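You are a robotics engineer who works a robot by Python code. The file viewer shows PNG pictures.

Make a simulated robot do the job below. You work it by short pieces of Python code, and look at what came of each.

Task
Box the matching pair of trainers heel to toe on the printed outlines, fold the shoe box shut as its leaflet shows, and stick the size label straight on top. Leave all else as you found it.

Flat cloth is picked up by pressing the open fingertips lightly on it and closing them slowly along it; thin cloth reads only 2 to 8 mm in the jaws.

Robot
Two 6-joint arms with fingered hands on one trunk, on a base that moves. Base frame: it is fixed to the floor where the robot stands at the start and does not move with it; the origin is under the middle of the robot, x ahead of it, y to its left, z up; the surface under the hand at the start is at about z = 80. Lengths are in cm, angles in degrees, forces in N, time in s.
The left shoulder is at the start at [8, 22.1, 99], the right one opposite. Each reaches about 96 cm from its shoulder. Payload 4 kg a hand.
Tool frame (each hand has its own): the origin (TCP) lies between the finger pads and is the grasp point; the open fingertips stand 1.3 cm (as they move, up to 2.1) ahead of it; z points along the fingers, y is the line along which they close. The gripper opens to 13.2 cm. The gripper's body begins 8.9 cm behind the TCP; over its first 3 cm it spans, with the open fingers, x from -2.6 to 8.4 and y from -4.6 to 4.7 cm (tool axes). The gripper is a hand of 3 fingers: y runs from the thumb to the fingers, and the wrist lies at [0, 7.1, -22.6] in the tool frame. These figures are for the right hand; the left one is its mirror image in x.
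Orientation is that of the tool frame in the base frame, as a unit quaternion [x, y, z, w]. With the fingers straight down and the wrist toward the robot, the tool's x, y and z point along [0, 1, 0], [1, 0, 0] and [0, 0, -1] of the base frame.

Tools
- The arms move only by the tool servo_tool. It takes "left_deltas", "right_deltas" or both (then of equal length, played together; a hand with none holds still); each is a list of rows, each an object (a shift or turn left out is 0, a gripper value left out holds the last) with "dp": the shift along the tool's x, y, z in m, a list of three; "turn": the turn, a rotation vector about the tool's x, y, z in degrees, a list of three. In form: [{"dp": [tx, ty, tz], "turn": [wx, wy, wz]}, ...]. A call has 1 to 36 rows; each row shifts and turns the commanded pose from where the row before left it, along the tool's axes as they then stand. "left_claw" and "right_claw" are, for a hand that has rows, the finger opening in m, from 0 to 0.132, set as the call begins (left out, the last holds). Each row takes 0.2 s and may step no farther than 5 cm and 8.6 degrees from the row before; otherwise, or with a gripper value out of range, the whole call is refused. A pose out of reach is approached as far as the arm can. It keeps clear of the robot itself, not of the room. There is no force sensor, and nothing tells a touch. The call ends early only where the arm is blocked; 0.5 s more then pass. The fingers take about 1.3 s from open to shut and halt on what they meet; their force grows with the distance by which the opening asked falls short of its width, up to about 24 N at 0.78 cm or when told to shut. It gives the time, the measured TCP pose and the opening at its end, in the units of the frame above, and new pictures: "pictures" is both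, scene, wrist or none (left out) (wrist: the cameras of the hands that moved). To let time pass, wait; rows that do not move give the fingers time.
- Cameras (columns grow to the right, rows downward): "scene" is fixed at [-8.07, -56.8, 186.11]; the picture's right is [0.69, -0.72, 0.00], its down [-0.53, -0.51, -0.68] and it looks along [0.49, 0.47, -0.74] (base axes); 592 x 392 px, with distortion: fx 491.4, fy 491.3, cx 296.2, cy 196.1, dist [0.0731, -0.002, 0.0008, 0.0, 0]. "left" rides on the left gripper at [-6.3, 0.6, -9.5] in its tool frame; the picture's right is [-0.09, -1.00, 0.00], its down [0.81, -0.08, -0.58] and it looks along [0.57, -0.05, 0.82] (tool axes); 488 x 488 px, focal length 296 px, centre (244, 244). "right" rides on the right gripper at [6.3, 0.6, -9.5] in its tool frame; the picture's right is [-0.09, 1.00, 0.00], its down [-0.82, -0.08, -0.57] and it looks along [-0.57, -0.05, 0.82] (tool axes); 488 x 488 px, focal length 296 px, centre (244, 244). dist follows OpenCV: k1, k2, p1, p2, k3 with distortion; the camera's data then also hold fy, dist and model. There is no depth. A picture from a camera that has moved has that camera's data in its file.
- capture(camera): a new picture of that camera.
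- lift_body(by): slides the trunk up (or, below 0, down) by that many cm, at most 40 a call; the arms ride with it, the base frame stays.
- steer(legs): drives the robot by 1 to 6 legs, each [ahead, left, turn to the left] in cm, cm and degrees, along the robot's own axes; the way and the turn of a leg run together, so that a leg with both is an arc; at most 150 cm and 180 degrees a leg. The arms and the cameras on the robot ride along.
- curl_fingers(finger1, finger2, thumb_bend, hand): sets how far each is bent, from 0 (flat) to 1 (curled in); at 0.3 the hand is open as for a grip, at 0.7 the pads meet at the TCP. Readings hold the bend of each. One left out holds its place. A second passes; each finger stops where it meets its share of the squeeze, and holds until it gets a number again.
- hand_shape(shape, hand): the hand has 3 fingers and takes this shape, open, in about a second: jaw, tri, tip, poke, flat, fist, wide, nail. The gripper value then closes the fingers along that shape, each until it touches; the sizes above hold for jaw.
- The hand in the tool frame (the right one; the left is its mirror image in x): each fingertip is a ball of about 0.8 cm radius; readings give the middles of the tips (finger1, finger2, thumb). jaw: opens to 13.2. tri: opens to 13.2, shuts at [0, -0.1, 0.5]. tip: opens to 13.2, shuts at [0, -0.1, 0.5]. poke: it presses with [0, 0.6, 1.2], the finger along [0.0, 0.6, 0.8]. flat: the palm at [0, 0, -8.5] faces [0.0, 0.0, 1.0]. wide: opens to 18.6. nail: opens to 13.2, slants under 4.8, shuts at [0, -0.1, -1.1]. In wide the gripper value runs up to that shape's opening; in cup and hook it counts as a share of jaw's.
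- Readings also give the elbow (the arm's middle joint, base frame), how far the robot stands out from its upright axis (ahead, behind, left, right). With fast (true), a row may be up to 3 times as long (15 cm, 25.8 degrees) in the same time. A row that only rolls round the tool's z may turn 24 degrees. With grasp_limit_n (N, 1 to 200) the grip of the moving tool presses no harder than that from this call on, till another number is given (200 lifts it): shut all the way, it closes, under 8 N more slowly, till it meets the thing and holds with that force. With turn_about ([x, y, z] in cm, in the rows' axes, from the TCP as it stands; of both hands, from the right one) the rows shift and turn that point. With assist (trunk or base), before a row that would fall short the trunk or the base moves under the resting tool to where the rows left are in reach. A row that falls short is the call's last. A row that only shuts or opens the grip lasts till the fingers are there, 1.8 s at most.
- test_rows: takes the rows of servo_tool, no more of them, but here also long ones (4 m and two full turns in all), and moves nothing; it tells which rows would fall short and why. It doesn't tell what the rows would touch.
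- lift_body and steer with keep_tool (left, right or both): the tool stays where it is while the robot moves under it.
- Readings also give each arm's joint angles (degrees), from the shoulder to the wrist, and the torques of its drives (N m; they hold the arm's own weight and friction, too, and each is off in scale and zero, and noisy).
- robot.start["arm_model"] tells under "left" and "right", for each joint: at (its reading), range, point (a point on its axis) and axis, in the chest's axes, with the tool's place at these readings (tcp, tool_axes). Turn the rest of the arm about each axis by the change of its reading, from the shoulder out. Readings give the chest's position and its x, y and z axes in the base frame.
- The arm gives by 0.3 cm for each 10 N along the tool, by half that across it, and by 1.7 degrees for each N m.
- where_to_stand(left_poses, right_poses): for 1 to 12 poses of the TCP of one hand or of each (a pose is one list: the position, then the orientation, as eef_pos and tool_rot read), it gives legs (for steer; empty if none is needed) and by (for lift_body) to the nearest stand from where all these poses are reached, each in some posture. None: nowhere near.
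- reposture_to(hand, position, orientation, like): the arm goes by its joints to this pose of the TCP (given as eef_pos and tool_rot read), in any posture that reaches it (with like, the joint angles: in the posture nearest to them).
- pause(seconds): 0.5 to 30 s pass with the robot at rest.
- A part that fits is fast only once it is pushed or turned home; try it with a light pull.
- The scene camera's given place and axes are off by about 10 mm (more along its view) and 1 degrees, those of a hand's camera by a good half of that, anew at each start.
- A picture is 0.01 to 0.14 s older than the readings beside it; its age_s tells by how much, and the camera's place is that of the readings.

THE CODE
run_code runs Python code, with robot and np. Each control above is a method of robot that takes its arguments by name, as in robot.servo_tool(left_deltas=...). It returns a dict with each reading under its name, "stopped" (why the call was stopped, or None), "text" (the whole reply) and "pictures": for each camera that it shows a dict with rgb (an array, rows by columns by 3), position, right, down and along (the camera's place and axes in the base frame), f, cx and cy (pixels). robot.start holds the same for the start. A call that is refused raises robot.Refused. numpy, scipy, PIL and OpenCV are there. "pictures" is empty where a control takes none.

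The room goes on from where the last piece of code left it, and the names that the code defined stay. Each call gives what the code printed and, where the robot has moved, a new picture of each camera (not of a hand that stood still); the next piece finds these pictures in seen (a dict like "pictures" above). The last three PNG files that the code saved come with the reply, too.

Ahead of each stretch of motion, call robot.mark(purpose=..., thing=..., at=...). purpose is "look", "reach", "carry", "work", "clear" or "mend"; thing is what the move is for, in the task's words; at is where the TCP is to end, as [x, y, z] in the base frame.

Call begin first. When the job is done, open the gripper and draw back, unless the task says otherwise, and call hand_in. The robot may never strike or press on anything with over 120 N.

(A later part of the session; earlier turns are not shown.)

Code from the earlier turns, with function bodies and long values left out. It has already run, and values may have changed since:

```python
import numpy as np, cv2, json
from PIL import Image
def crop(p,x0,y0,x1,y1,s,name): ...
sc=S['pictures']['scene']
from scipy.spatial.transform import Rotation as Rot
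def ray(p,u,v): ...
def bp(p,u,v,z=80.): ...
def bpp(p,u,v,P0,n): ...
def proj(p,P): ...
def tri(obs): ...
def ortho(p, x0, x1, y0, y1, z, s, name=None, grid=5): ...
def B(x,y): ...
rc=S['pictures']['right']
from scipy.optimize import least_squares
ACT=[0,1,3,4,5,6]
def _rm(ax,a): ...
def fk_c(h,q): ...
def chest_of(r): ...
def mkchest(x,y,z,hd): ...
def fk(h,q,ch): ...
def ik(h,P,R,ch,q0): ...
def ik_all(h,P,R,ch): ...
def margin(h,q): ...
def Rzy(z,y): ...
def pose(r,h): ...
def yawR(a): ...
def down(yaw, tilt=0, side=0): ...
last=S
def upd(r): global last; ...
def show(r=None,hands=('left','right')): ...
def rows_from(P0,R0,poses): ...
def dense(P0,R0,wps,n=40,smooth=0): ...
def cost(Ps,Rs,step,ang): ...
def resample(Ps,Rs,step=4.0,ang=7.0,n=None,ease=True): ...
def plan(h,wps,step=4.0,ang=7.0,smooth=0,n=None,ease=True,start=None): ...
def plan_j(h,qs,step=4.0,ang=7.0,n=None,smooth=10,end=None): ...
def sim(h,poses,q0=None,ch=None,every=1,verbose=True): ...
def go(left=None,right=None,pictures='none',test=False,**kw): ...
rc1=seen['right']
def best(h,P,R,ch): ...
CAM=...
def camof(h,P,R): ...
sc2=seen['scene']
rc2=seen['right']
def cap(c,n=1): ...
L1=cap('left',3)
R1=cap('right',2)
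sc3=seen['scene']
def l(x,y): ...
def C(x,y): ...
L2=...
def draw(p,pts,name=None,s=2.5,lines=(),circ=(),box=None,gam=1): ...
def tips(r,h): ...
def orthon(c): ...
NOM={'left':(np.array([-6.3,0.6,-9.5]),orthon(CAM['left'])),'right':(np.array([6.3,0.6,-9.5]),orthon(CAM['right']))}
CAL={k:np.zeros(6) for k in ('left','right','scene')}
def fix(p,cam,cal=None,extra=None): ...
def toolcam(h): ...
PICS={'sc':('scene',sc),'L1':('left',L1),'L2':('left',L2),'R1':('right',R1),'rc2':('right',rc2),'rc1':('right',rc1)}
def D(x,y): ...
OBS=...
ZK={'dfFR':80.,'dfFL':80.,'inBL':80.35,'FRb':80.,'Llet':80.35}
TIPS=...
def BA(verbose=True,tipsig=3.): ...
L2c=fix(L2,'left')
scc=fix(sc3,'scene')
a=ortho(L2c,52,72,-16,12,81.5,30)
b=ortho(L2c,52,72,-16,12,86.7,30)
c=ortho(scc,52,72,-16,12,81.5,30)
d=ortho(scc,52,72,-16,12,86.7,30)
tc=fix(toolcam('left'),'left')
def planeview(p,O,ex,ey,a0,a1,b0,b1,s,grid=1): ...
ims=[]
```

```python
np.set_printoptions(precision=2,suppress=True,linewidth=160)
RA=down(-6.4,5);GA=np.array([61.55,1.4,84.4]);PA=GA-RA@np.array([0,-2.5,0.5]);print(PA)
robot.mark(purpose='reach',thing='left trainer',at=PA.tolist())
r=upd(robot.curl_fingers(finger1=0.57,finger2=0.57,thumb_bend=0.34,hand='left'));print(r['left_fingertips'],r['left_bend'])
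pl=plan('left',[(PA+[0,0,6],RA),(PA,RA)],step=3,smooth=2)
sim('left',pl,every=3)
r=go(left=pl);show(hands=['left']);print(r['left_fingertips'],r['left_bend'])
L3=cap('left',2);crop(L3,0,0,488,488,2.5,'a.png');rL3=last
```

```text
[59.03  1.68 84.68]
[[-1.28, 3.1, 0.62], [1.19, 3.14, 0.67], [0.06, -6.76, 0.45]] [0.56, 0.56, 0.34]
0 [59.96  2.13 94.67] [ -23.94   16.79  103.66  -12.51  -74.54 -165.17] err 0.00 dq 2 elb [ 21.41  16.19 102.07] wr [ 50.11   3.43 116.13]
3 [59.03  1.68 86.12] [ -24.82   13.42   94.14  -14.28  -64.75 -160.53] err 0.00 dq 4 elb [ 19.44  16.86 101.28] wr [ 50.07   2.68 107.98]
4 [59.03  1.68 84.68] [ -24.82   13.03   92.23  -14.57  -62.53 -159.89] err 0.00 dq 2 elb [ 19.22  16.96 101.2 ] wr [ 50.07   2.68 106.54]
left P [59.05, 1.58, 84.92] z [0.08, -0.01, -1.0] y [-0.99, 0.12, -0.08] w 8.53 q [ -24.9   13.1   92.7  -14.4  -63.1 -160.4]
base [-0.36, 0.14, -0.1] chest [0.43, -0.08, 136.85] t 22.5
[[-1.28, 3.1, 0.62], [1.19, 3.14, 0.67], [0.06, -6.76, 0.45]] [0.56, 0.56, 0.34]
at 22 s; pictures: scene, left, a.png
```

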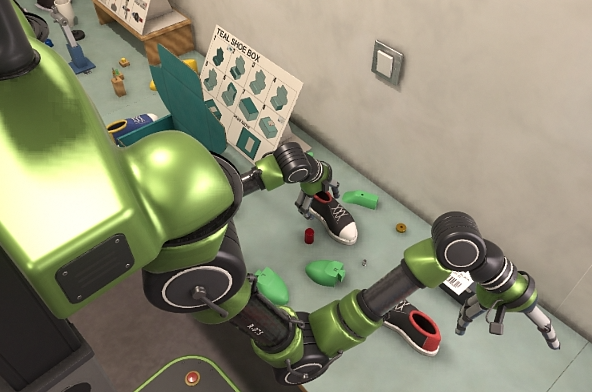

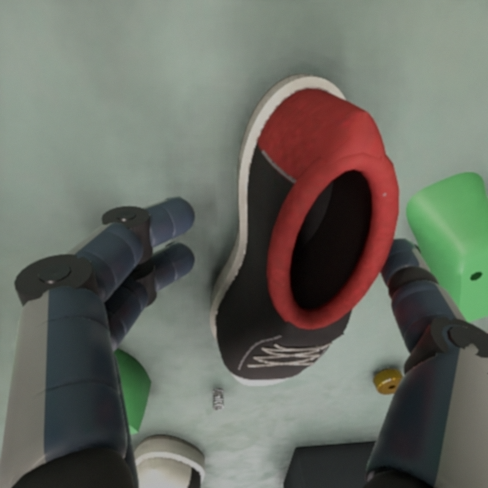

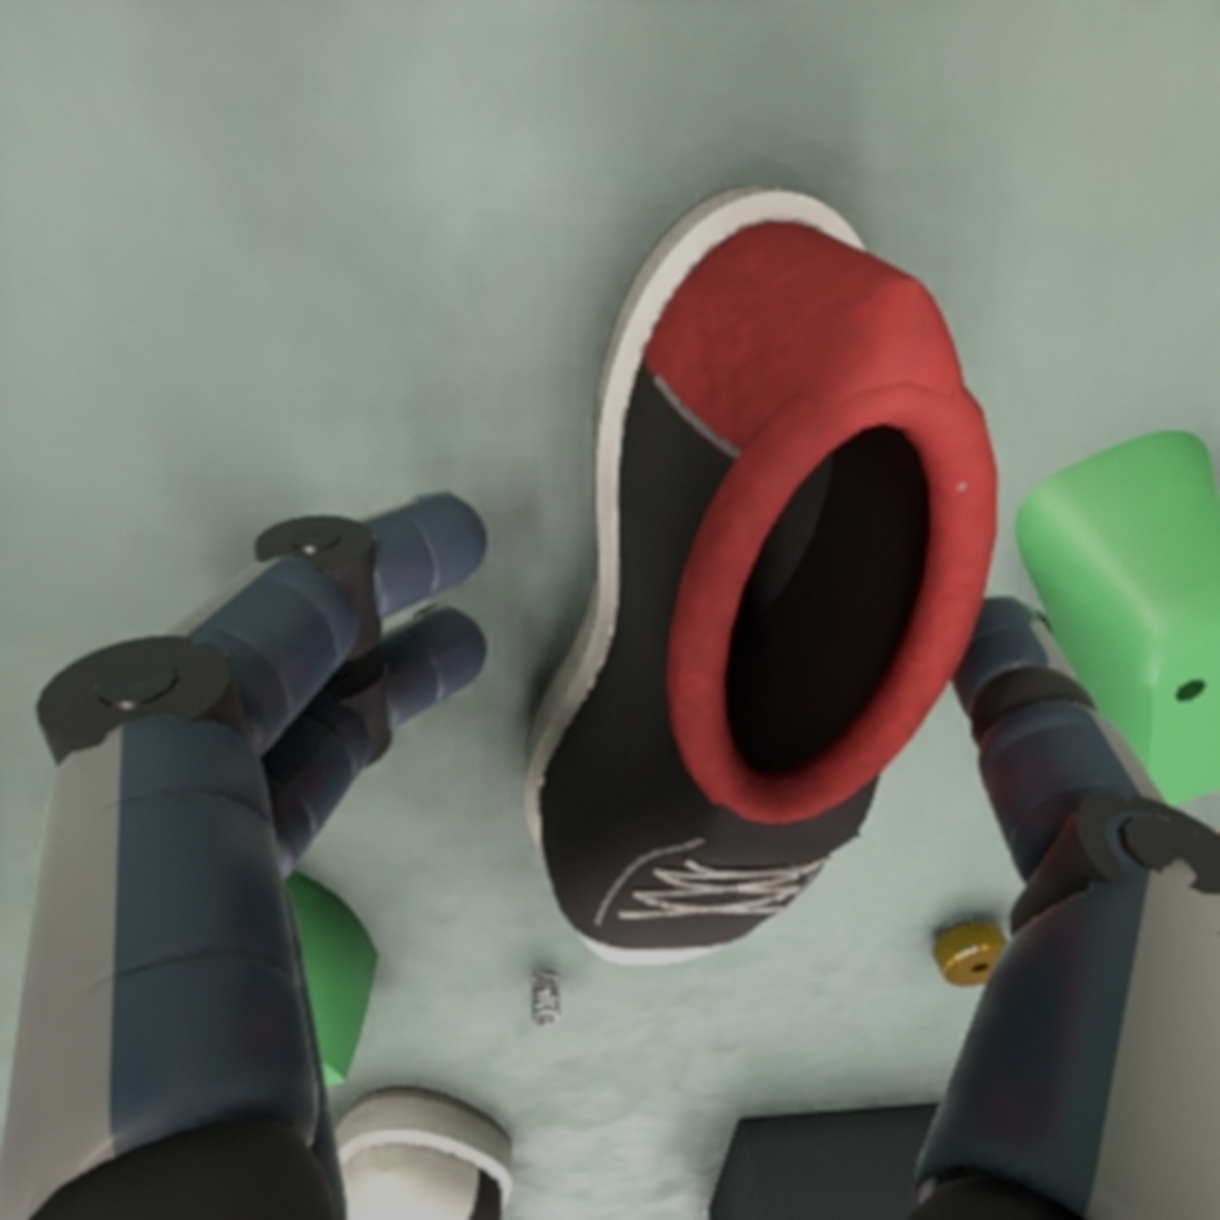

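```python
r=upd(robot.curl_fingers(finger1=0.80,finger2=0.80,thumb_bend=0.46,hand='left'));print(r['left_fingertips'],r['left_bend'],r['left_gripper_width']);show(hands=['left'])
L4=cap('left',2);crop(L4,0,0,488,488,2.5,'a.png');rL4=last
for n,(u,v) in dict(d56=(308,540),m56=(135,688)).items():
    print(n,[bpp(tc,*l(u,v),[x,0,0],[1,0,0]) for x in (-2.0,-2.3)])
```

```text
[[-1.25, 0.22, -0.42], [1.14, 0.26, -0.44], [0.0, -5.49, 0.26]] [0.75, 0.75, 0.45] 4.35
left P [59.08, 1.6, 84.9] z [0.08, -0.01, -1.0] y [-0.99, 0.12, -0.08] w 4.35 q [ -24.9   13.1   92.7  -14.4  -63.  -160.3]
base [-0.36, 0.14, -0.1] chest [0.45, -0.07, 136.85] t 23.9
d56 [array([-2.  ,  4.59, -1.3 ]), array([-2.3 ,  4.38, -1.8 ])]
m56 [array([-2.  ,  5.24, -4.54]), array([-2.3 ,  5.  , -4.86])]
at 24 s; pictures: scene, left, a.png
```

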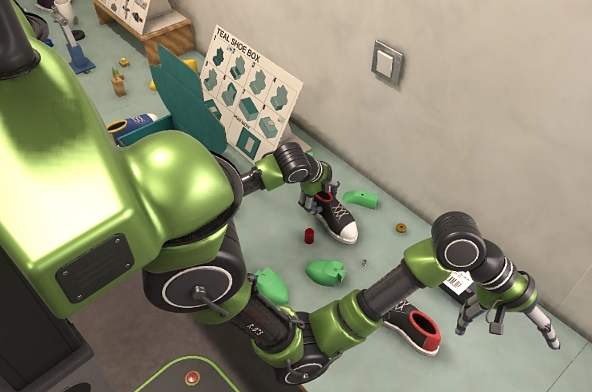

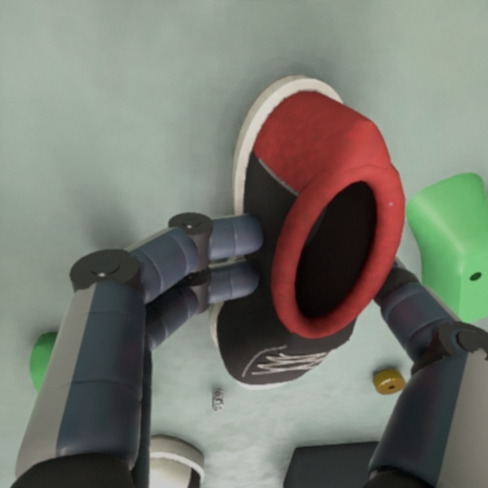

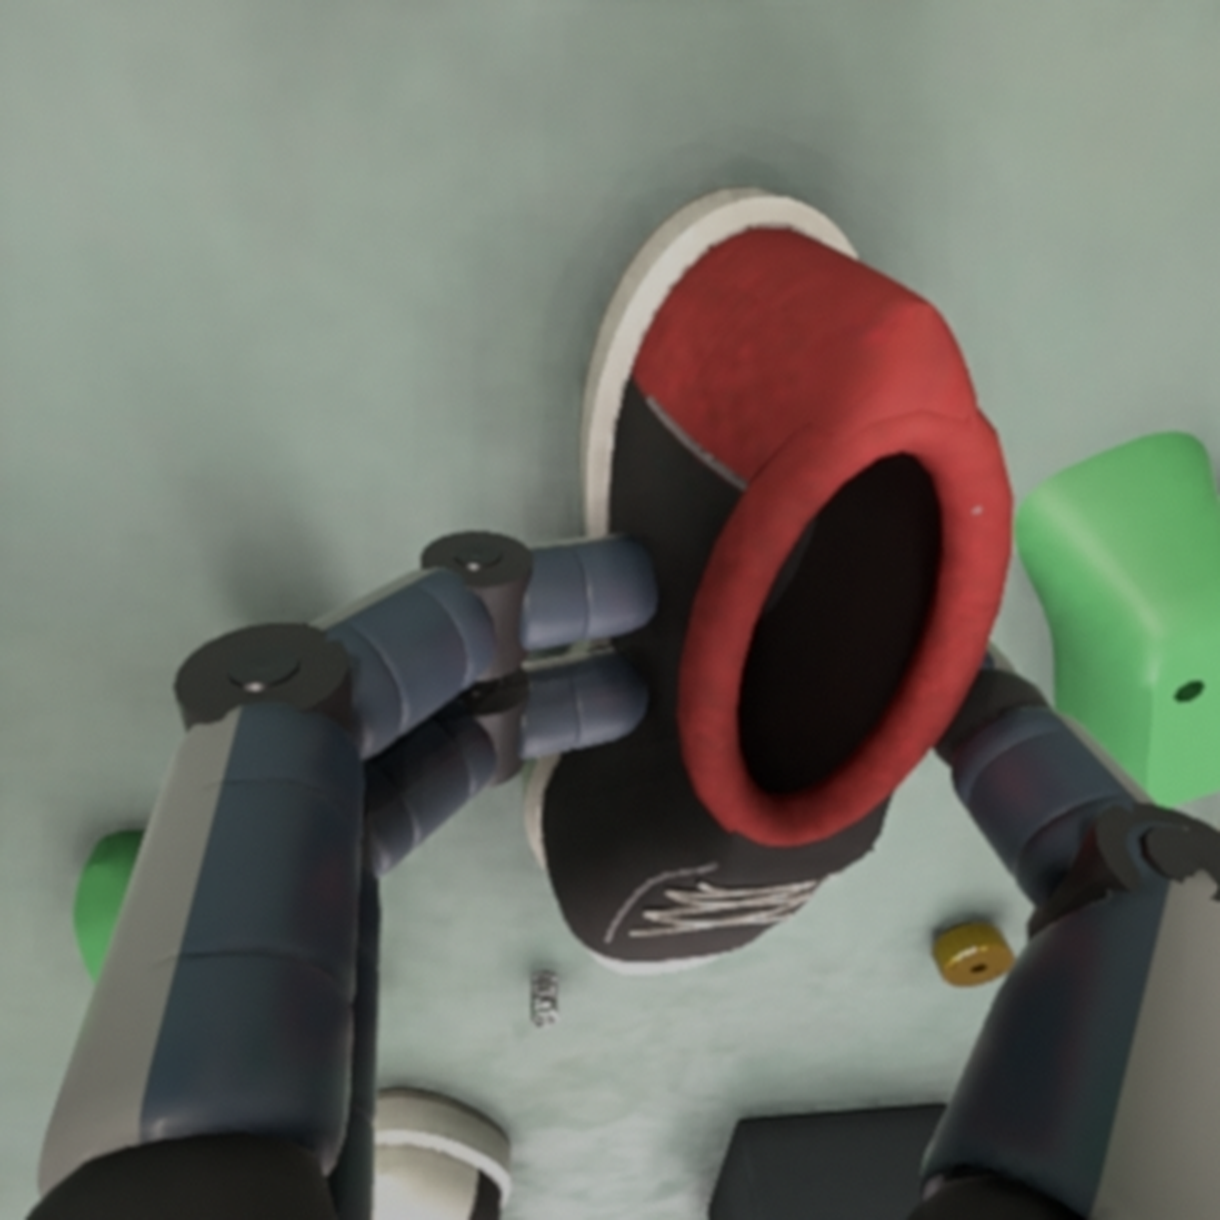

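```python
P,R=pose(last,'left')
pl=plan('left',[(P+[0,0,9],R),([47,4,96],down(3,5))],step=3.5,smooth=4)
sim('left',pl,every=2)
robot.mark(purpose='carry',thing='left trainer',at=[47,4,96])
r=go(left=pl);show(hands=['left']);print(r['left_fingertips'],r['left_bend'])
L5=cap('left',2);crop(L5,0,0,488,488,2.5,'a.png');rL5=last
u=np.array([np.cos(np.radians(-4.5)),np.sin(np.radians(-4.5)),0]);v=np.array([-u[1],u[0],0])
O=np.array([50.6,45.5,80.25])
a=planeview(fix(L1,'left'),O,-v,[0,0,1],-22,22,0,38,18,2);b=planeview(fix(sc,'scene'),O,-v,[0,0,1],-22,22,0,38,18,2)
Image.fromarray(np.hstack([a,b])).save('b.png')
```

```text
0 [59.08  1.6  86.59] [ -24.89   13.76   94.5   -14.11  -65.54 -160.97] err 0.00 dq 3 elb [ 19.63  16.76 101.35] wr [ 50.17   2.59 108.46]
2 [58.04  1.81 93.08] [ -25.36   15.25  103.76  -14.13  -76.24 -162.51] err 0.00 dq 6 elb [ 20.42  16.28 101.69] wr [ 49.11   2.67 114.96]
4 [51.89  3.03 95.15] [ -28.59    8.67  116.59  -19.29  -84.13 -157.59] err 0.00 dq 6 elb [ 16.45  17.57 100.37] wr [ 42.9    3.15 117.02]
6 [47.  4. 96.] [ -31.88    3.23  125.06  -23.84  -89.   -153.3 ] err 0.00 dq 3 elb [13.21 18.95 99.65] wr [ 38.     3.52 117.86]
left P [46.86, 3.85, 95.85] z [0.09, 0.01, -1.0] y [-0.99, -0.05, -0.09] w 4.34 q [ -32.1    3.1  125.1  -24.1  -89.  -153.1]
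base [-0.36, 0.14, -0.1] chest [0.41, -0.07, 136.85] t 26.1
[[-1.23, 0.11, -0.39], [1.22, 0.02, -0.49], [0.08, -5.55, 0.35]] [0.75, 0.76, 0.41]
at 26 s; pictures: scene, left, a.png, b.png
```

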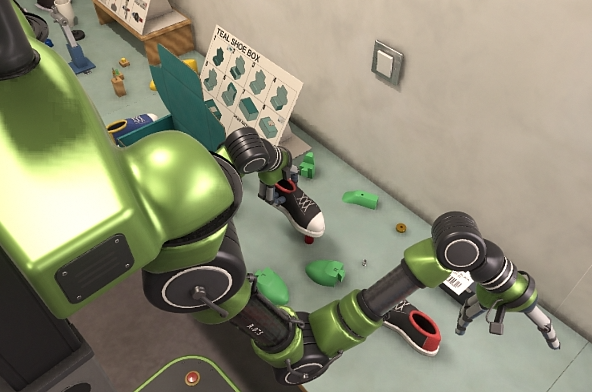

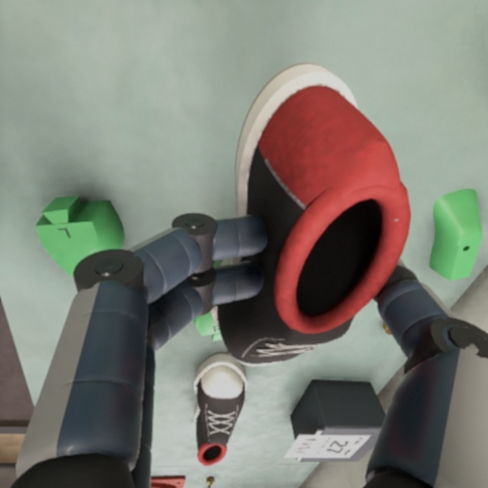

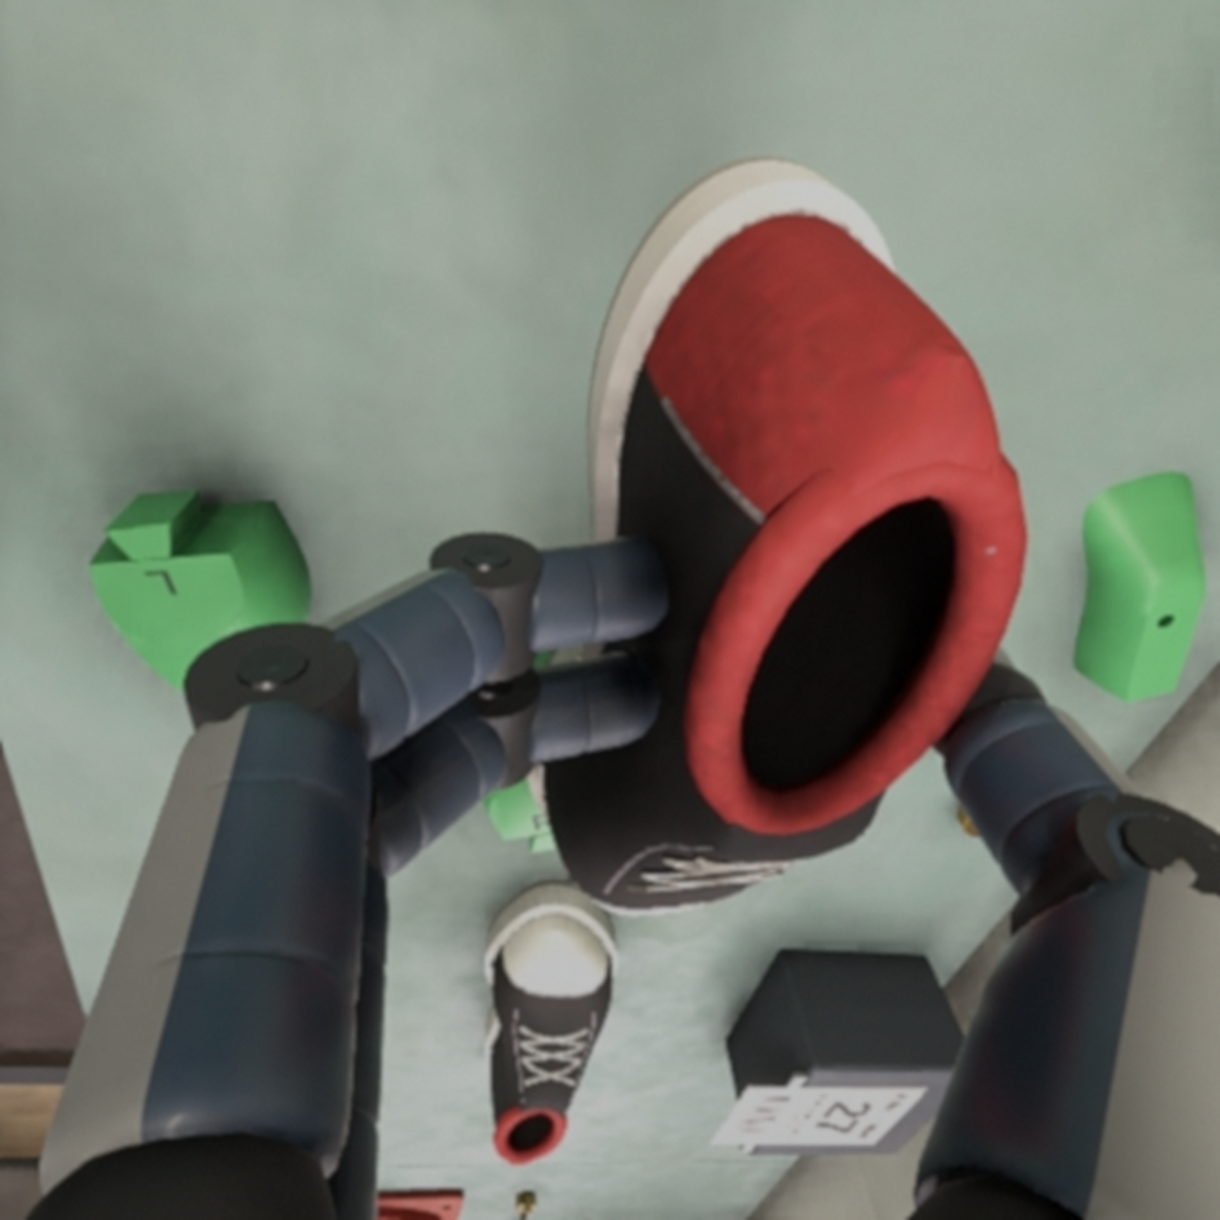

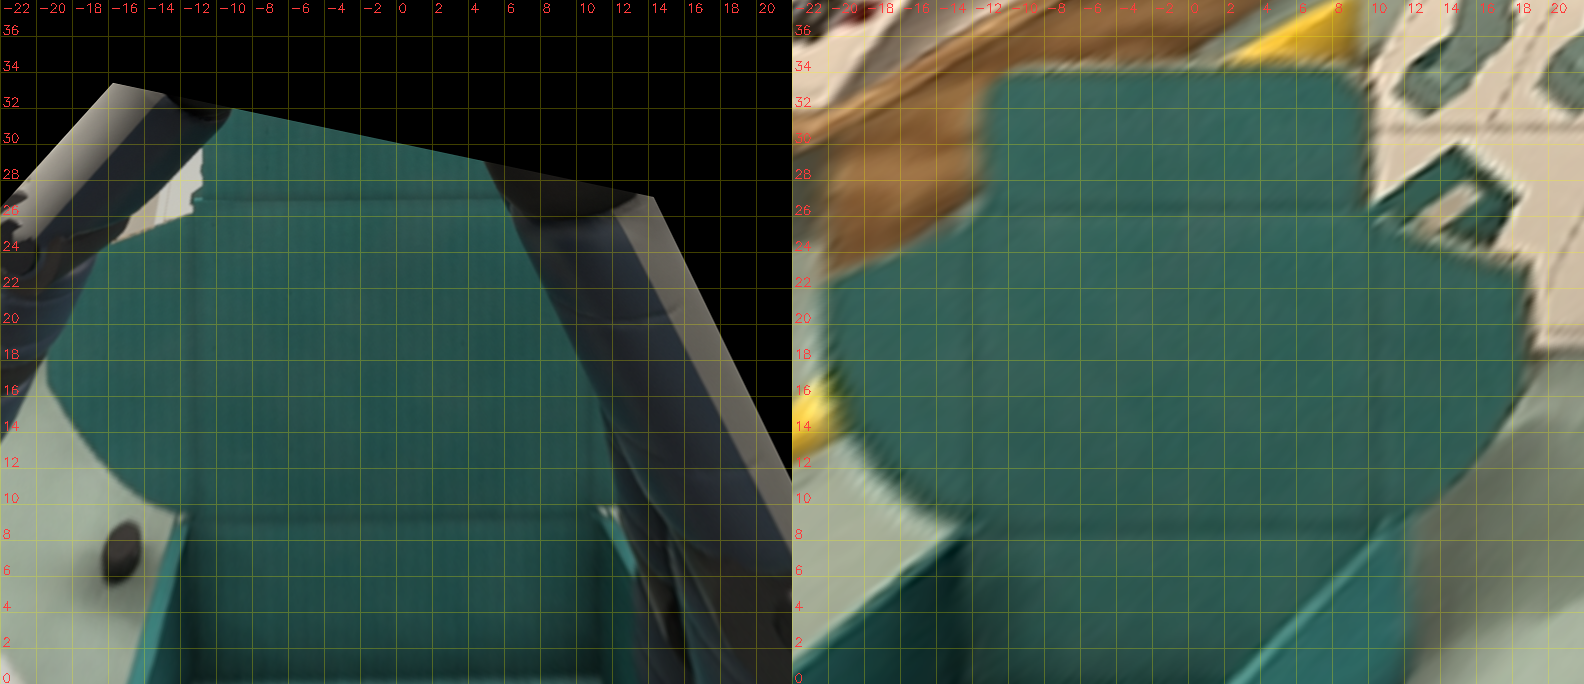

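```python
import time
time.sleep(2.0)
L6=cap('left',2)
d=np.abs(L6['rgb'].astype(int)-L5['rgb'].astype(int)).sum(2)
g0=cv2.cvtColor(L5['rgb'],cv2.COLOR_RGB2GRAY);g1=cv2.cvtColor(L6['rgb'],cv2.COLOR_RGB2GRAY)
p0=np.float32([[396,220],[265,160],[305,208],[305,65],[310,332],[290,350]])
p1,st,er=cv2.calcOpticalFlowPyrLK(g0,g1,p0,None);print(p1-p0)
r=upd(robot.capture(camera='scene'));print(r['clock'],r['left_fingertips'],r['left_bend'])
crop(r['pictures']['scene'],230,130,370,260,8,'a.png')
```

```text
[[ 0.32 -0.1 ]
 [ 0.03 -0.08]
 [ 0.09  0.03]
 [ 1.72  0.19]
 [-0.33  0.04]
 [ 0.13  0.02]]
Traceback (most recent call last):
  File "code24", line 9, in <module>
    r=upd(robot.capture(camera='scene'));print(r['clock'],r['left_fingertips'],r['left_bend'])
                                               ~^^^^^^^^^
KeyError: 'clock'
at 26 s; pictures: none, as the robot has not moved
```

```python
last=rL5
PICS['L3']=('left',L3);PICS['L5']=('left',L5)
OBS['hole']+=[('L3',*l(1190,690)),('L5',*l(1165,621))]
OBS['brass']+=[('L3',*l(978,968))]
OBS['labFL']+=[('L5',*l(748,1086))];OBS['labFR']+=[('L5',*l(710,1142))];OBS['labBL']+=[('L5',*l(928,1088))];OBS['labBR']+=[('L5',*l(874,1147))]
OBS['dfFL']+=[('L3',*l(742,1120)),('L5',*l(781,951))]
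OBS['dfBL']=[('L2',*l(835,892)),('L5',*l(925,956))];ZK['dfBL']=80.
FA={'dot':((673,314),(961,486),(990,550)),'s1':((533,279),(655,378),(663,398)),'s2':((563,303),(738,455),(760,520)),'t1':((576,546),(703,841),(710,848)),'t2':((528,655),(598,924),(606,892)),'heel':((630,212),(915,282),(955,350))}
for k,(a,b,c) in FA.items(): OBS['A'+k]=[('L2',*l(*a)),('L3',*l(*b))]
TIPS+=[('left',[-1.2,3.12,0.62],*l(435,545)),('left',[1.2,3.12,0.65],*l(438,652))]
X,EX=BA()
XA=np.array([X['A'+k] for k in FA])
def fitpose(Xo,uv,cam,T0):
    c=Xo.mean(0)
    def ap(x,Y): return (Y-c)@(Rot.from_rotvec(x[3:],degrees=True).as_matrix()).T+c+x[:3]
    r=least_squares(lambda x:(proj(cam,ap(x,Xo))-uv).ravel(),T0);print('res',np.round(r.fun,1));return r.x,(lambda Y:ap(r.x,np.atleast_2d(np.array(Y,float))))
x,ap=fitpose(XA,np.array([l(*FA[k][2]) for k in FA]),fix(L5,'left'),[-12,2,11,0,0,9]);print(x)
print('heel,toe,ball bottom',ap([[61.8,7.7,80.25],[59.6,-11.9,80.6],[60.5,-6,80.25]]))
```

```text
hole [72.92 -2.97 82.69] [[-0.1, 0.2], [0.0, 0.1], [-0.1, -0.1], [0.3, 0.0]]
brass [ 72.27 -17.48  81.33] [[-0.4, 0.3], [-0.1, 0.2], [0.4, -0.2]]
Rlet [ 47.69 -15.36  84.03] [[-0.0, -0.0], [0.0, -0.0]]
labFL [ 61.23 -33.51  87.5 ] [[0.4, -0.2], [0.4, -0.2], [0.5, 0.2], [-0.0, 0.3]]
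labFR [ 60.69 -40.95  87.48] [[-0.3, -0.0], [-0.3, 0.0], [-0.2, -0.5], [-0.1, -0.1]]
labBL [ 72.71 -34.13  87.57] [[0.1, 0.0], [0.0, -0.1], [-0.1, -0.1], [-0.1, 0.0]]
labBR [ 72.08 -41.92  87.78] [[-1.0, -0.3], [-0.3, 0.3], [0.1, -0.5], [0.2, 0.0]]
dBL [ 75.53 -32.42  87.18] [[0.7, 0.3], [0.6, -0.7], [0.3, 0.2]]
dBR [ 74.57 -44.08  87.31] [[0.1, 0.1], [-0.0, -0.1], [-0.1, 0.0]]
dfFR [ 63.85 -43.26  80.22] [[-0.3, -0.1], [-0.5, -0.2]]
dfFL [ 64.77 -31.69  80.22] [[0.3, -0.1], [0.5, 0.3], [-0.1, 0.7], [-0.6, 0.2], [-0.2, -0.6]]
FLt [33.43 59.2  88.95] [[-0.0, 0.1], [-0.4, 0.2]]
FRt [31.75 34.81 89.06] [[0.0, 0.1], [-0.2, 0.1]]
BLt [51.65 57.8  89.25] [[-0.1, -0.1], [0.2, -0.4]]
BRt [49.64 33.38 89.73] [[0.1, 0.4], [-0.6, 1.0]]
inBL [51.21 56.84 80.57] [[-0.1, -0.5], [0.9, -1.0]]
FRb [31.74 34.63 80.24] [[0.1, -0.0], [0.2, 0.6]]
Llet [46.74 46.64 80.56] [[-0.1, -0.1], [0.1, -0.6]]
collarA [61.73  2.98 86.73] [[0.1, 0.1], [-0.5, 0.2]]
dfBL [ 75.35 -32.44  80.21] [[-0.2, -0.0], [0.2, 0.2]]
Adot [62.99  5.1  87.26] [[-0.1, 0.1], [0.0, -0.1]]
As1 [59.73  5.4  83.46] [[-0.1, 0.1], [0.0, -0.0]]
As2 [60.31  5.46 86.8 ] [[0.1, -0.1], [-0.1, 0.0]]
At1 [60.14 -1.23 87.25] [[-0.2, 0.1], [0.1, -0.0]]
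At2 [58.32 -6.79 85.08] [[0.4, -0.1], [-0.3, 0.0]]
Aheel [61.99  7.41 87.07] [[0.1, -0.2], [-0.0, 0.1]]
left [-1.2, 5.3, 0.48] [-5.47  2.85]
left [1.2, 5.3, 0.48] [-2.08  3.17]
left [0, -5.4, 0.45] [2.38 1.82]
left [-1.2, 7.42, 0.46] [ 0.75 -0.61]
left [1.2, 7.42, 0.46] [-0.69  0.84]
left [0, -7.55, 0.45] [-1.36 -4.79]
right [1.2, 7.4, 0.5] [-0.82 -0.86]
right [-1.2, 7.4, 0.5] [1.2  0.98]
right [0, -7.53, 0.42] [ 0.2  -0.17]
left [-1.2, 3.12, 0.62] [ 2.21 -3.56]
left [1.2, 3.12, 0.65] [ 2.84 -1.24]
{'left': [-0.15, -0.44, -1.3, 0.92, 0.02, -0.21], 'right': [0.21, -0.23, -0.06, 0.04, 0.07, -0.27], 'scene': [-0.32, 0.42, -0.23, 0.12, -0.6, -1.31]} dz 0.2156477665989065
res [-0.5 -1.3  0.2 -1.7 -1.  -0.8  1.   0.9 -0.1  0.5  0.6  2.1]
[-12.2    2.32  11.46   8.02   1.41  11.02]
heel,toe,ball bottom [[48.38 10.91 92.48]
 [49.93 -8.61 90.09]
 [49.69 -2.65 90.56]]
at 26 s; pictures: none, as the robot has not moved
```

```python
ims=[np.array(Image.fromarray(p['rgb']).crop((230,180,430,488)).resize((560,862),Image.LANCZOS)) for p in (rc,rc1,rc2)]
Image.fromarray(np.hstack(ims)).save('a.png')
for n,o in dict(rodtop=[(rc,310,470),(rc1,289,343),(rc2,283,300)],rodbase=[(rc,297,388),(rc1,283,296),(rc2,279,266)]).items():
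    print(n,tri([(fix(p,'right'),a,b) for p,a,b in o]))
```

```text
rodtop (array([ 29.05, -86.91,  95.43]), [array([-2.3,  1.8]), array([ 0.2, -3.1]), array([1.2, 1.7])])
rodbase (array([ 28.99, -85.57,  82.16]), [array([-0.8,  0.3]), array([ 0.1, -0.6]), array([0.4, 0.3])])
at 26 s; pictures: a.png
```

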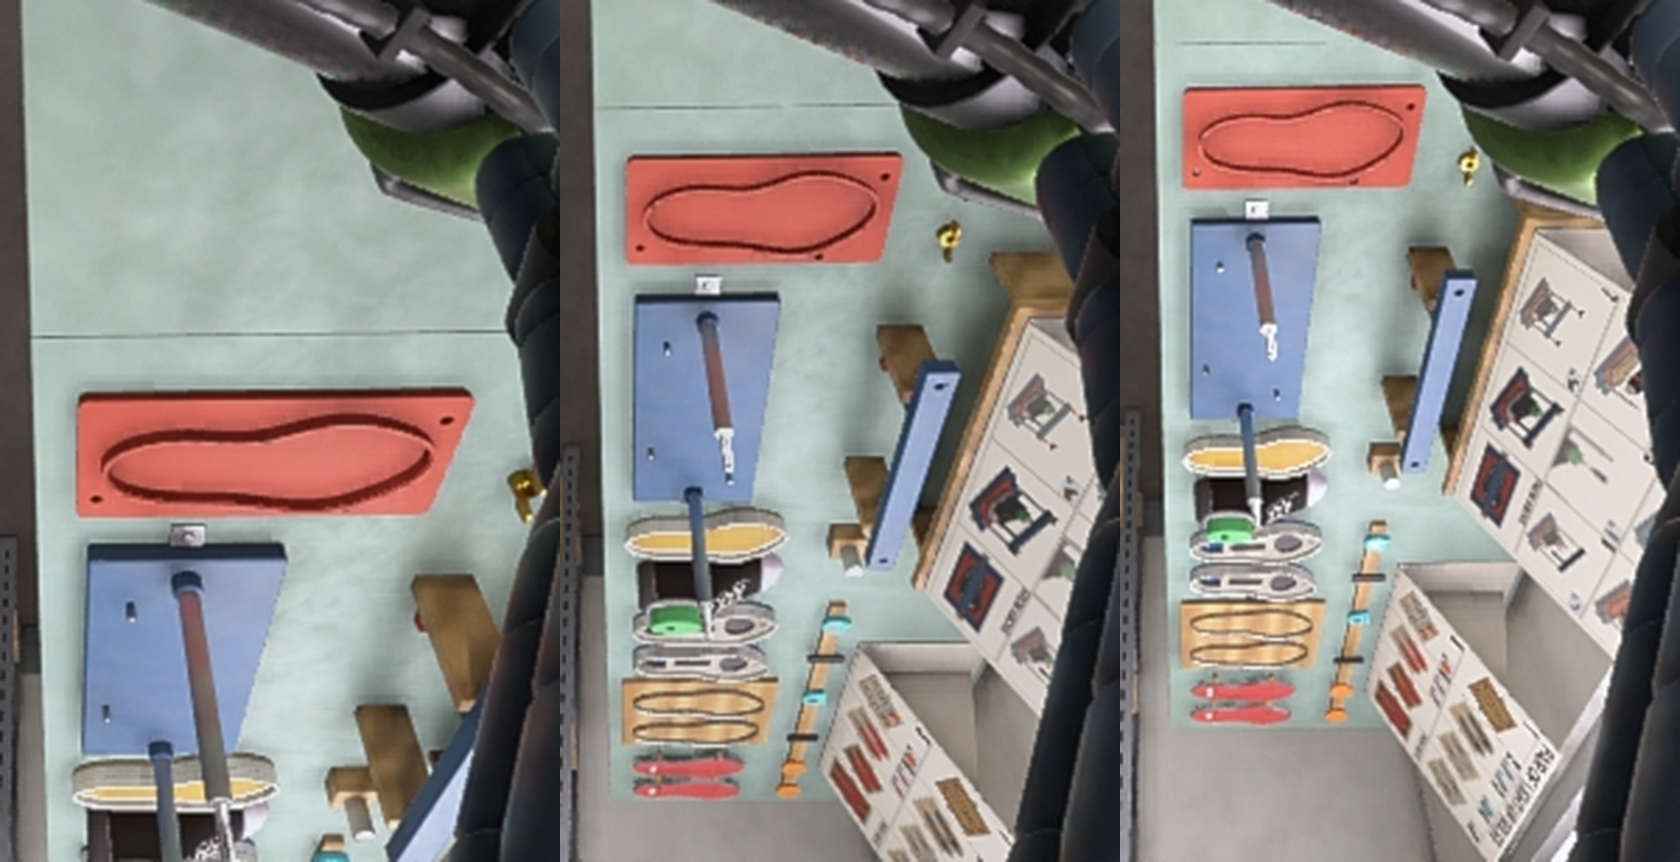

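```python
ch=mkchest(-6.5,-28,136.85,-5)
q,e=ik('right',*pose(last,'right'),ch,last['right_joint angles']);print(q,e,fk('right',q,ch)[2][[3,5]])
Pl,Rl,pts=fk('left',last['left_joint angles'],ch);print(Pl,pts[[3,5]])
for sd in (0,-10,-15): print(sd,best('right',[48,-37.5,84.7],down(-2,0,sd),ch),'pre',best('right',[48,-39,95],down(-2,5,sd),ch))
def drive_to(x,y,hd,**kw):
    x0,y0,h0=last['robot x, y, heading'];dh=hd-h0;a=np.radians(h0+dh/2)
    k=1 if abs(dh)<1e-3 else (np.radians(dh)/2)/np.sin(np.radians(dh)/2)
    d=np.array([[np.cos(a),np.sin(a)],[-np.sin(a),np.cos(a)]])@[x-x0,y-y0]*k
    return upd(robot.steer(legs=[[float(d[0]),float(d[1]),float(dh)]],**kw))
robot.mark(purpose='reach',thing='right trainer',at=[48,-39,95])
r=drive_to(-6.5,-29,-5,keep_tool='right');show()
```

```text
[-17.1   21.74   0.   110.84 122.04 105.83  47.52] 2.298966216110057e-14 [[ 16.4  -47.01 103.5 ]
 [ 43.48 -41.17 123.92]]
[ 40.22 -28.09  96.06] [[  7.88 -10.17  99.65]
 [ 31.14 -27.79 117.89]]
0 [ -23.    9.   98.  -13.  -70. -160.] m12 pre [ -22.   11.  113.  -13.  -81. -164.] m8
-10 [ -28.   12.   95.  -24.  -73. -159.] m13 | [-28.  12.  95. 156.  73.  21.] m8 pre [ -27.   13.  110.  -23.  -83. -166.] m6 | [-27.  13. 110. 157.  83.  14.] m7
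-15 [ -30.   13.   92.  -29.  -74. -159.] m13 | [-30.  13.  92. 151.  74.  21.] m13 pre [ -29.   14.  108.  -28.  -83. -167.] m5 | [-29.  14. 108. 152.  83.  13.] m12
left P [40.93, -29.48, 95.88] z [0.08, -0.0, -1.0] y [-1.0, 0.04, -0.08] w 4.34 q [ -32.1    3.2  125.1  -24.1  -89.  -153.1]
right P [48.06, -53.69, 104.14] z [0.08, -0.26, -0.96] y [-0.38, 0.89, -0.27] w 13.19 q [-18.7  21.1 112.3 121.  107.2  47.4]
base [-6.42, -28.94, -5.3] chest [-5.8, -29.09, 136.93] t 32.7
at 33 s; pictures: scene, left
```

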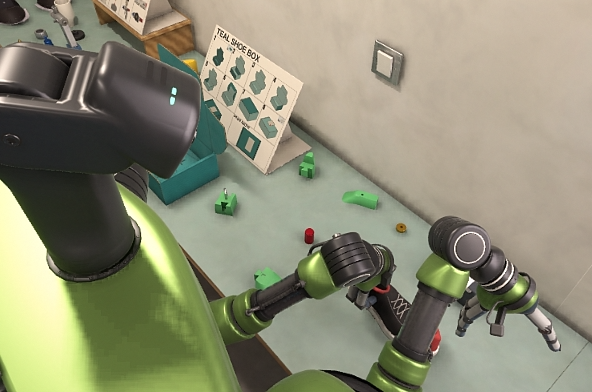

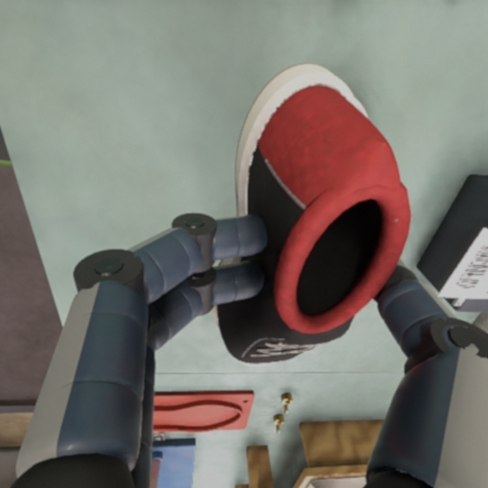

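```python
np.set_printoptions(precision=1,suppress=True,linewidth=170)
UP=np.array([0,0,1.])
def setbox(Oxy,yaw,z0=80.22):
    global O,u,v,BY
    BY=yaw;u=np.array([np.cos(np.radians(yaw)),np.sin(np.radians(yaw)),0]);v=np.array([-u[1],u[0],0]);O=np.array([Oxy[0],Oxy[1],z0])
setbox([50.65,45.6],-4.5)
def W(a,b,z): return O+a*u+b*v+z*UP
def Bx(P): d=np.array(P)-O;return np.stack([d@u,d@v,d@UP],-1)
def flap_pose(s,phi,r=5.3,z=22.,pitch=70,skew=0):
    f=np.radians(phi);er=s*v*np.cos(f)-u*np.sin(f)
    g=np.radians(phi+skew);eg=s*v*np.cos(g)-u*np.sin(g);n=-u*np.cos(g)-s*v*np.sin(g);p=np.radians(pitch)
    R=Rzy(-eg*np.cos(p)-UP*np.sin(p),n)
    return W(0,s*11.3,z)+r*er-R[:,2]*0.45,R
def basech(a,b,z=136.9,dh=0):
    P=W(a,b,0);return mkchest(P[0],P[1],z,BY+dh)
for a in (-52,-60):
  for pitch in (90,70):
    for skew in (0,20):
        ch=basech(a,0);q=np.array([-10,10,0,110,-20,-90,-160.]);out=[]
        for phi in (0,30,60,90,120):
            q,e=ik('left',*flap_pose(1,phi,pitch=pitch,skew=skew if phi==0 else 0),ch,q);out.append(str(q[ACT].round(0).astype(int).tolist())+('' if e<0.1 else ' E%.1f'%e))
        print(a,pitch,skew,*out)
```

```text
-52 90 0 [-9, 14, 126, -6, -100, -172] E0.9 [-15, 13, 128, -29, -108, -152] [-22, 12, 126, -47, -115, -129] E2.3 [-26, 7, 126, -53, -115, -104] E8.6 [-24, 1, 127, -40, -115, -69] E14.9
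-52 90 20 [-12, 15, 125, -20, -103, -159] [-15, 13, 128, -29, -108, -152] [-22, 12, 126, -47, -115, -129] E2.3 [-26, 7, 126, -53, -115, -104] E8.6 [-24, 1, 127, -40, -115, -69] E14.9
-52 70 0 [4, 12, 126, 18, -97, -168] [-5, 5, 136, -9, -97, -142] [-19, 4, 137, -38, -109, -116] [-30, 3, 132, -55, -115, -91] E4.0 [-32, 1, 127, -54, -115, -62] E10.9
-52 70 20 [-1, 9, 130, 1, -95, -151] [-5, 5, 136, -9, -97, -142] [-19, 4, 137, -38, -109, -116] [-30, 3, 132, -55, -115, -91] E4.0 [-32, 1, 127, -54, -115, -62] E10.9
-60 90 0 [-7, 23, 111, -6, -94, -172] E1.1 [-13, 22, 113, -26, -102, -151] [-18, 24, 109, -44, -115, -128] E0.2 [-22, 21, 108, -52, -115, -105] E6.8 [-22, 17, 108, -45, -115, -75] E13.4
-60 90 20 [-10, 24, 109, -19, -97, -159] [-13, 22, 113, -26, -102, -151] [-18, 24, 109, -44, -115, -128] E0.2 [-22, 21, 108, -52, -115, -105] E6.8 [-22, 17, 108, -45, -115, -75] E13.4
-60 70 0 [3, 22, 111, 17, -91, -169] [-4, 15, 121, -8, -93, -142] [-16, 14, 123, -35, -104, -116] [-25, 15, 117, -53, -115, -92] E2.3 [-28, 14, 112, -56, -115, -65] E9.2
-60 70 20 [-1, 19, 115, 1, -90, -152] [-4, 15, 121, -8, -93, -142] [-16, 14, 123, -35, -104, -116] [-25, 15, 117, -53, -115, -92] E2.3 [-28, 14, 112, -56, -115, -65] E9.2
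at 33 s; pictures: none, as the robot has not moved
```

```python
for cz in (137,149):
 for a in (-55,):
  for pitch in (55,45,35):
    for skew in (0,15):
        ch=basech(a,0,cz);q=np.array([-10,10,0,110,-20,-90,-160.]);out=[]
        for phi in (0,30,60,90,120):
            q,e=ik('left',*flap_pose(1,phi,pitch=pitch,skew=skew if phi==0 else 0),ch,q);out.append(str(q[ACT].round(0).astype(int).tolist())+('' if e<0.1 else ' E%.1f'%e))
            if skew: break
        print(cz,a,pitch,skew,*out)
```

```text
137 -55 55 0 [11, 14, 117, 33, -90, -165] [3, 2, 133, 6, -84, -138] [-16, -3, 138, -31, -92, -105] [-32, 4, 130, -59, -114, -81] [-36, 5, 121, -64, -115, -56] E7.5
137 -55 55 15 [8, 9, 124, 21, -85, -153]
137 -55 45 0 [15, 12, 114, 44, -86, -164] [8, -3, 133, 16, -75, -137] [-14, -10, 140, -28, -79, -97] [-35, -2, 132, -61, -107, -70] [-39, 4, 119, -70, -115, -50] E5.8
137 -55 45 15 [13, 6, 122, 32, -80, -152]
137 -55 35 0 [18, 11, 110, 54, -83, -164] [13, -7, 131, 27, -65, -139] [-12, -17, 140, -28, -65, -89] [-38, -8, 132, -65, -99, -58] [-43, 3, 116, -76, -115, -43] E4.3
137 -55 35 15 [17, 4, 119, 43, -74, -153]
149 -55 55 0 [10, 6, 106, 32, -74, -172] E1.1 [3, -8, 120, 6, -62, -140] [-16, -13, 125, -33, -72, -93] [-32, -5, 117, -53, -102, -62] [-36, 3, 106, -54, -115, -38] E4.3
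149 -55 55 15 [8, 1, 112, 23, -66, -161]
149 -55 45 0 [14, 6, 103, 42, -73, -172] E1.7 [8, -11, 119, 19, -54, -144] [-14, -18, 125, -33, -59, -85] [-35, -10, 118, -57, -96, -51] [-40, 2, 103, -60, -115, -31] E3.2
149 -55 45 15 [13, -1, 109, 36, -63, -164]
149 -55 35 0 [17, 6, 99, 51, -72, -172] E2.3 [13, -13, 115, 34, -47, -152] [-12, -23, 123, -36, -45, -74] [-38, -14, 116, -63, -90, -38] [-43, 2, 99, -66, -115, -22] E2.3
149 -55 35 15 [17, -1, 104, 49, -60, -169]
at 33 s; pictures: none, as the robot has not moved
```

```python
np.set_printoptions(precision=1,suppress=True,linewidth=170)
s2=fix(sc2,'scene')
a=ortho(s2,40,58,-48,-20,81.5,30);b=ortho(s2,40,58,-48,-20,86.7,30)
Image.fromarray(np.hstack([a,b])).save('a.png')
P5,R5=pose(rL5,'left')
shoeA_t=(ap([[61.8,7.7,80.25],[59.6,-11.9,80.6],[64.5,-5,80.25],[56.5,-6.5,80.25],[63,-10,80.5],[64.3,4,80.25]])-P5)@R5
print(shoeA_t)
ch=chest_of(last)
for rel,yw in (([41,26,97],24),([42,22,97],20)):
    P=ch[0]*[1,1,0]+ch[1]@rel;R=down(yw-5.3,5);print(P,best('left',P,R,ch));print(((shoeA_t@R.T+P)-ch[0])@ch[1])
```

```text
[[-7.  -1.6  3.5]
 [12.6 -1.9  5.9]
 [ 5.1 -5.8  5.7]
 [ 7.7  1.9  5.2]
 [10.3 -5.   6.1]
 [-3.7 -4.5  4.3]]
[37.7 -7.  96.9] [   1.  -11.  141.  -16.  -88. -162.] m6 | [  1. -11. 141. 164.  88.  18.] m0
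[[ 40.2  33.1 -43.3]
 [ 48.7  15.5 -45.7]
 [ 49.2  23.9 -45.1]
 [ 43.2  18.4 -45.2]
 [ 50.5  18.9 -45.5]
 [ 44.3  31.4 -43.9]]
[ 38.3 -11.1  96.9] [  -7.   -9.  140.  -19.  -89. -160.] m7 | [ -7.  -9. 140. 161.  89.  20.] m3
[[ 41.7  29.2 -43.3]
 [ 48.9  11.  -45.7]
 [ 50.   19.4 -45.1]
 [ 43.6  14.3 -45.2]
 [ 51.   14.2 -45.5]
 [ 45.7  27.1 -43.9]]
at 33 s; pictures: a.png
```

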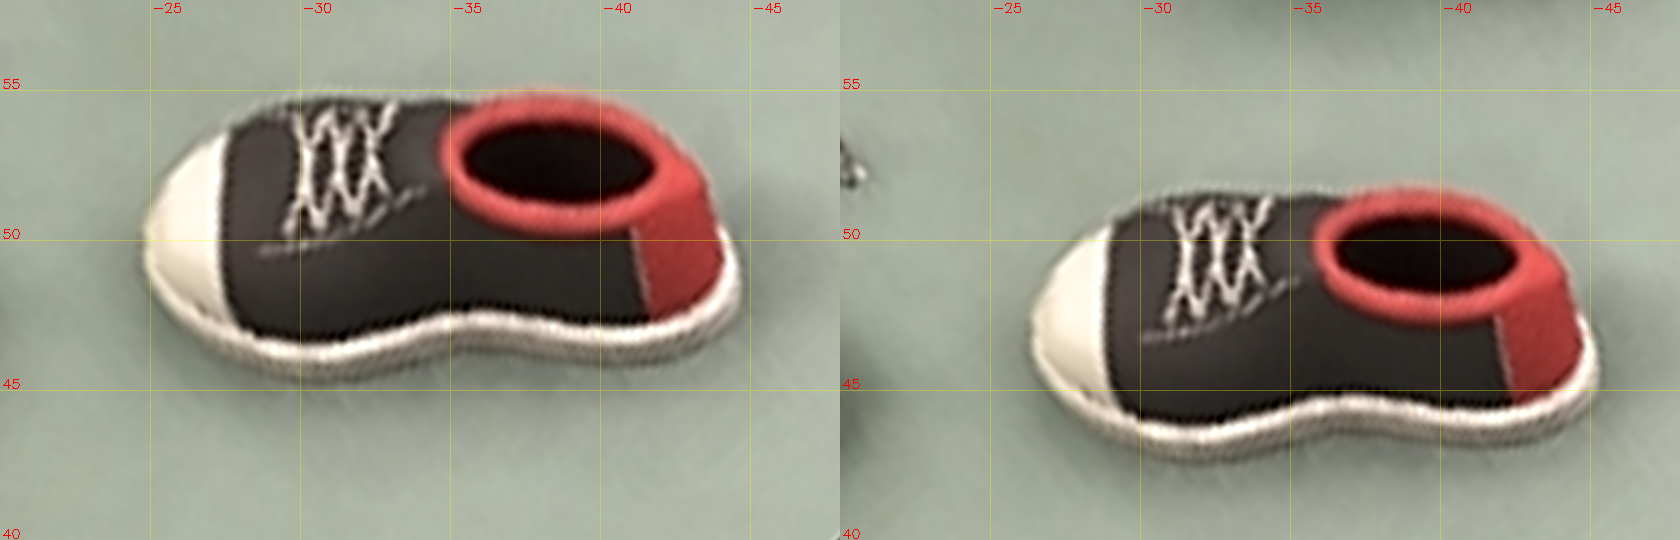

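```python
ch=chest_of(last)
Pl=ch[0]*[1,1,0]+ch[1]@[41,25,97]
pl=plan('left',[(Pl,down(25-5.3,5))],step=3.2)
RB=down(-2,0,-12);GB=np.array([49.55,-37.5,84.5]);PB=GB-RB@np.array([0,2.7,0.2]);print(PB)
Ppre=PB+[-1,-0.5,10.5]
pr=plan('right',[([50,-46,100],down(-35,6,-14)),(Ppre,down(-4,4,-13))],step=3,ang=6.5,smooth=4)
pl=plan('left',[(Pl,down(25-5.3,5))],n=len(pr)-2)
sim('left',pl,every=3);sim('right',pr,every=2)
t=go(left=pl,right=pr,test=True);print(t)
if t.startswith('every row'):
    robot.mark(purpose='reach',thing='right trainer',at=Ppre.tolist())
    r=go(left=pl,right=pr);show()
    R2=cap('right',2);rR2=last;R2c=fix(R2,'right')
    a=ortho(R2c,40,58,-48,-20,81.5,30);b=ortho(R2c,40,58,-48,-20,86.7,30)
    Image.fromarray(np.hstack([a,b])).save('a.png');crop(R2,0,0,488,488,2.5,'b.png')
```

```text
[ 52.2 -37.6  84.7]
0 [ 40.7 -28.3  95.9] [ -30.9    2.3  126.   -24.1  -89.2 -153.1] err 0.00 dq 1 elb [  8.2 -10.9  99.6] wr [ 31.8 -28.2 117.8]
3 [ 39.6 -21.1  96.3] [ -22.9   -3.4  133.   -23.7  -90.2 -154.1] err 0.00 dq 3 elb [ 5.3 -8.5 99.3] wr [ 30.7 -22.1 118.1]
6 [ 38.5 -14.   96.6] [ -12.5   -8.   138.2  -21.7  -89.8 -156.6] err 0.00 dq 4 elb [ 2.6 -7.4 99.3] wr [ 29.8 -16.1 118.5]
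9 [37.6 -8.  96.9] [  -2.1  -10.5  141.1  -18.8  -89.  -159.8] err 0.00 dq 2 elb [ 0.9 -7.4 99.4] wr [ 29.1 -11.  118.8]
0 [ 48.2 -53.  103.8] [-19.   21.3 111.1 122.4 106.3  46.2] err 0.00 dq 1 elb [ 16.6 -47.7 103.4] wr [ 43.6 -41.1 123.7]
2 [ 48.9 -50.4 102.4] [-21.   21.6 108.6 127.5 103.6  40.2] err 0.00 dq 3 elb [ 16.6 -47.1 103.5] wr [ 44.1 -39.3 122.7]
4 [ 49.5 -47.8 101. ] [-22.9  22.3 105.6 132.7 101.1  34.1] err 0.00 dq 3 elb [ 16.8 -46.4 103.7] wr [ 44.7 -37.5 121.7]
6 [ 50.2 -45.   99.4] [-25.   22.2 103.4 138.3  97.3  28.5] err 0.00 dq 3 elb [ 16.5 -45.8 103.7] wr [ 44.8 -35.7 120.4]
8 [ 50.6 -41.9  97.5] [-27.2  20.5 102.8 144.   91.3  23.7] err 0.00 dq 3 elb [ 15.4 -45.5 103.2] wr [ 43.8 -34.1 118.8]
10 [ 51.1 -38.8  95.7] [-29.   19.2 101.7 150.2  85.1  18.1] err 0.00 dq 3 elb [ 14.4 -45.4 102.8] wr [ 43.1 -32.8 117.1]
11 [ 51.2 -38.1  95.2] [-29.4  18.9 101.3 151.8  83.6  16.6] err 0.00 dq 2 elb [ 14.3 -45.4 102.7] wr [ 43.  -32.5 116.6]
every row is in reach
left fingertips at the last pose, as now bent (base frame): [[37.1, -7.0, 97.3], [38.0, -9.2, 97.4], [42.9, -6.2, 97.0]]
right fingertips at the last pose, as now bent (base frame): [[43.8, -38.9, 94.5], [44.0, -36.5, 93.9], [58.7, -38.4, 95.4]]
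left P [37.75, -7.99, 96.84] z [0.08, 0.03, -1.0] y [-0.94, -0.33, -0.09] w 4.32 q [  -2.3  -10.5  141.3  -18.9  -88.9 -159.7]
right P [51.1, -37.82, 95.27] z [0.06, -0.23, -0.97] y [-1.0, 0.05, -0.07] w 13.19 q [-29.7  18.6 102.2 151.5  83.8  16.7]
base [-6.42, -28.93, -5.3] chest [-5.84, -28.98, 136.82] t 36.4
at 36 s; pictures: scene, right, left, a.png, b.png
```

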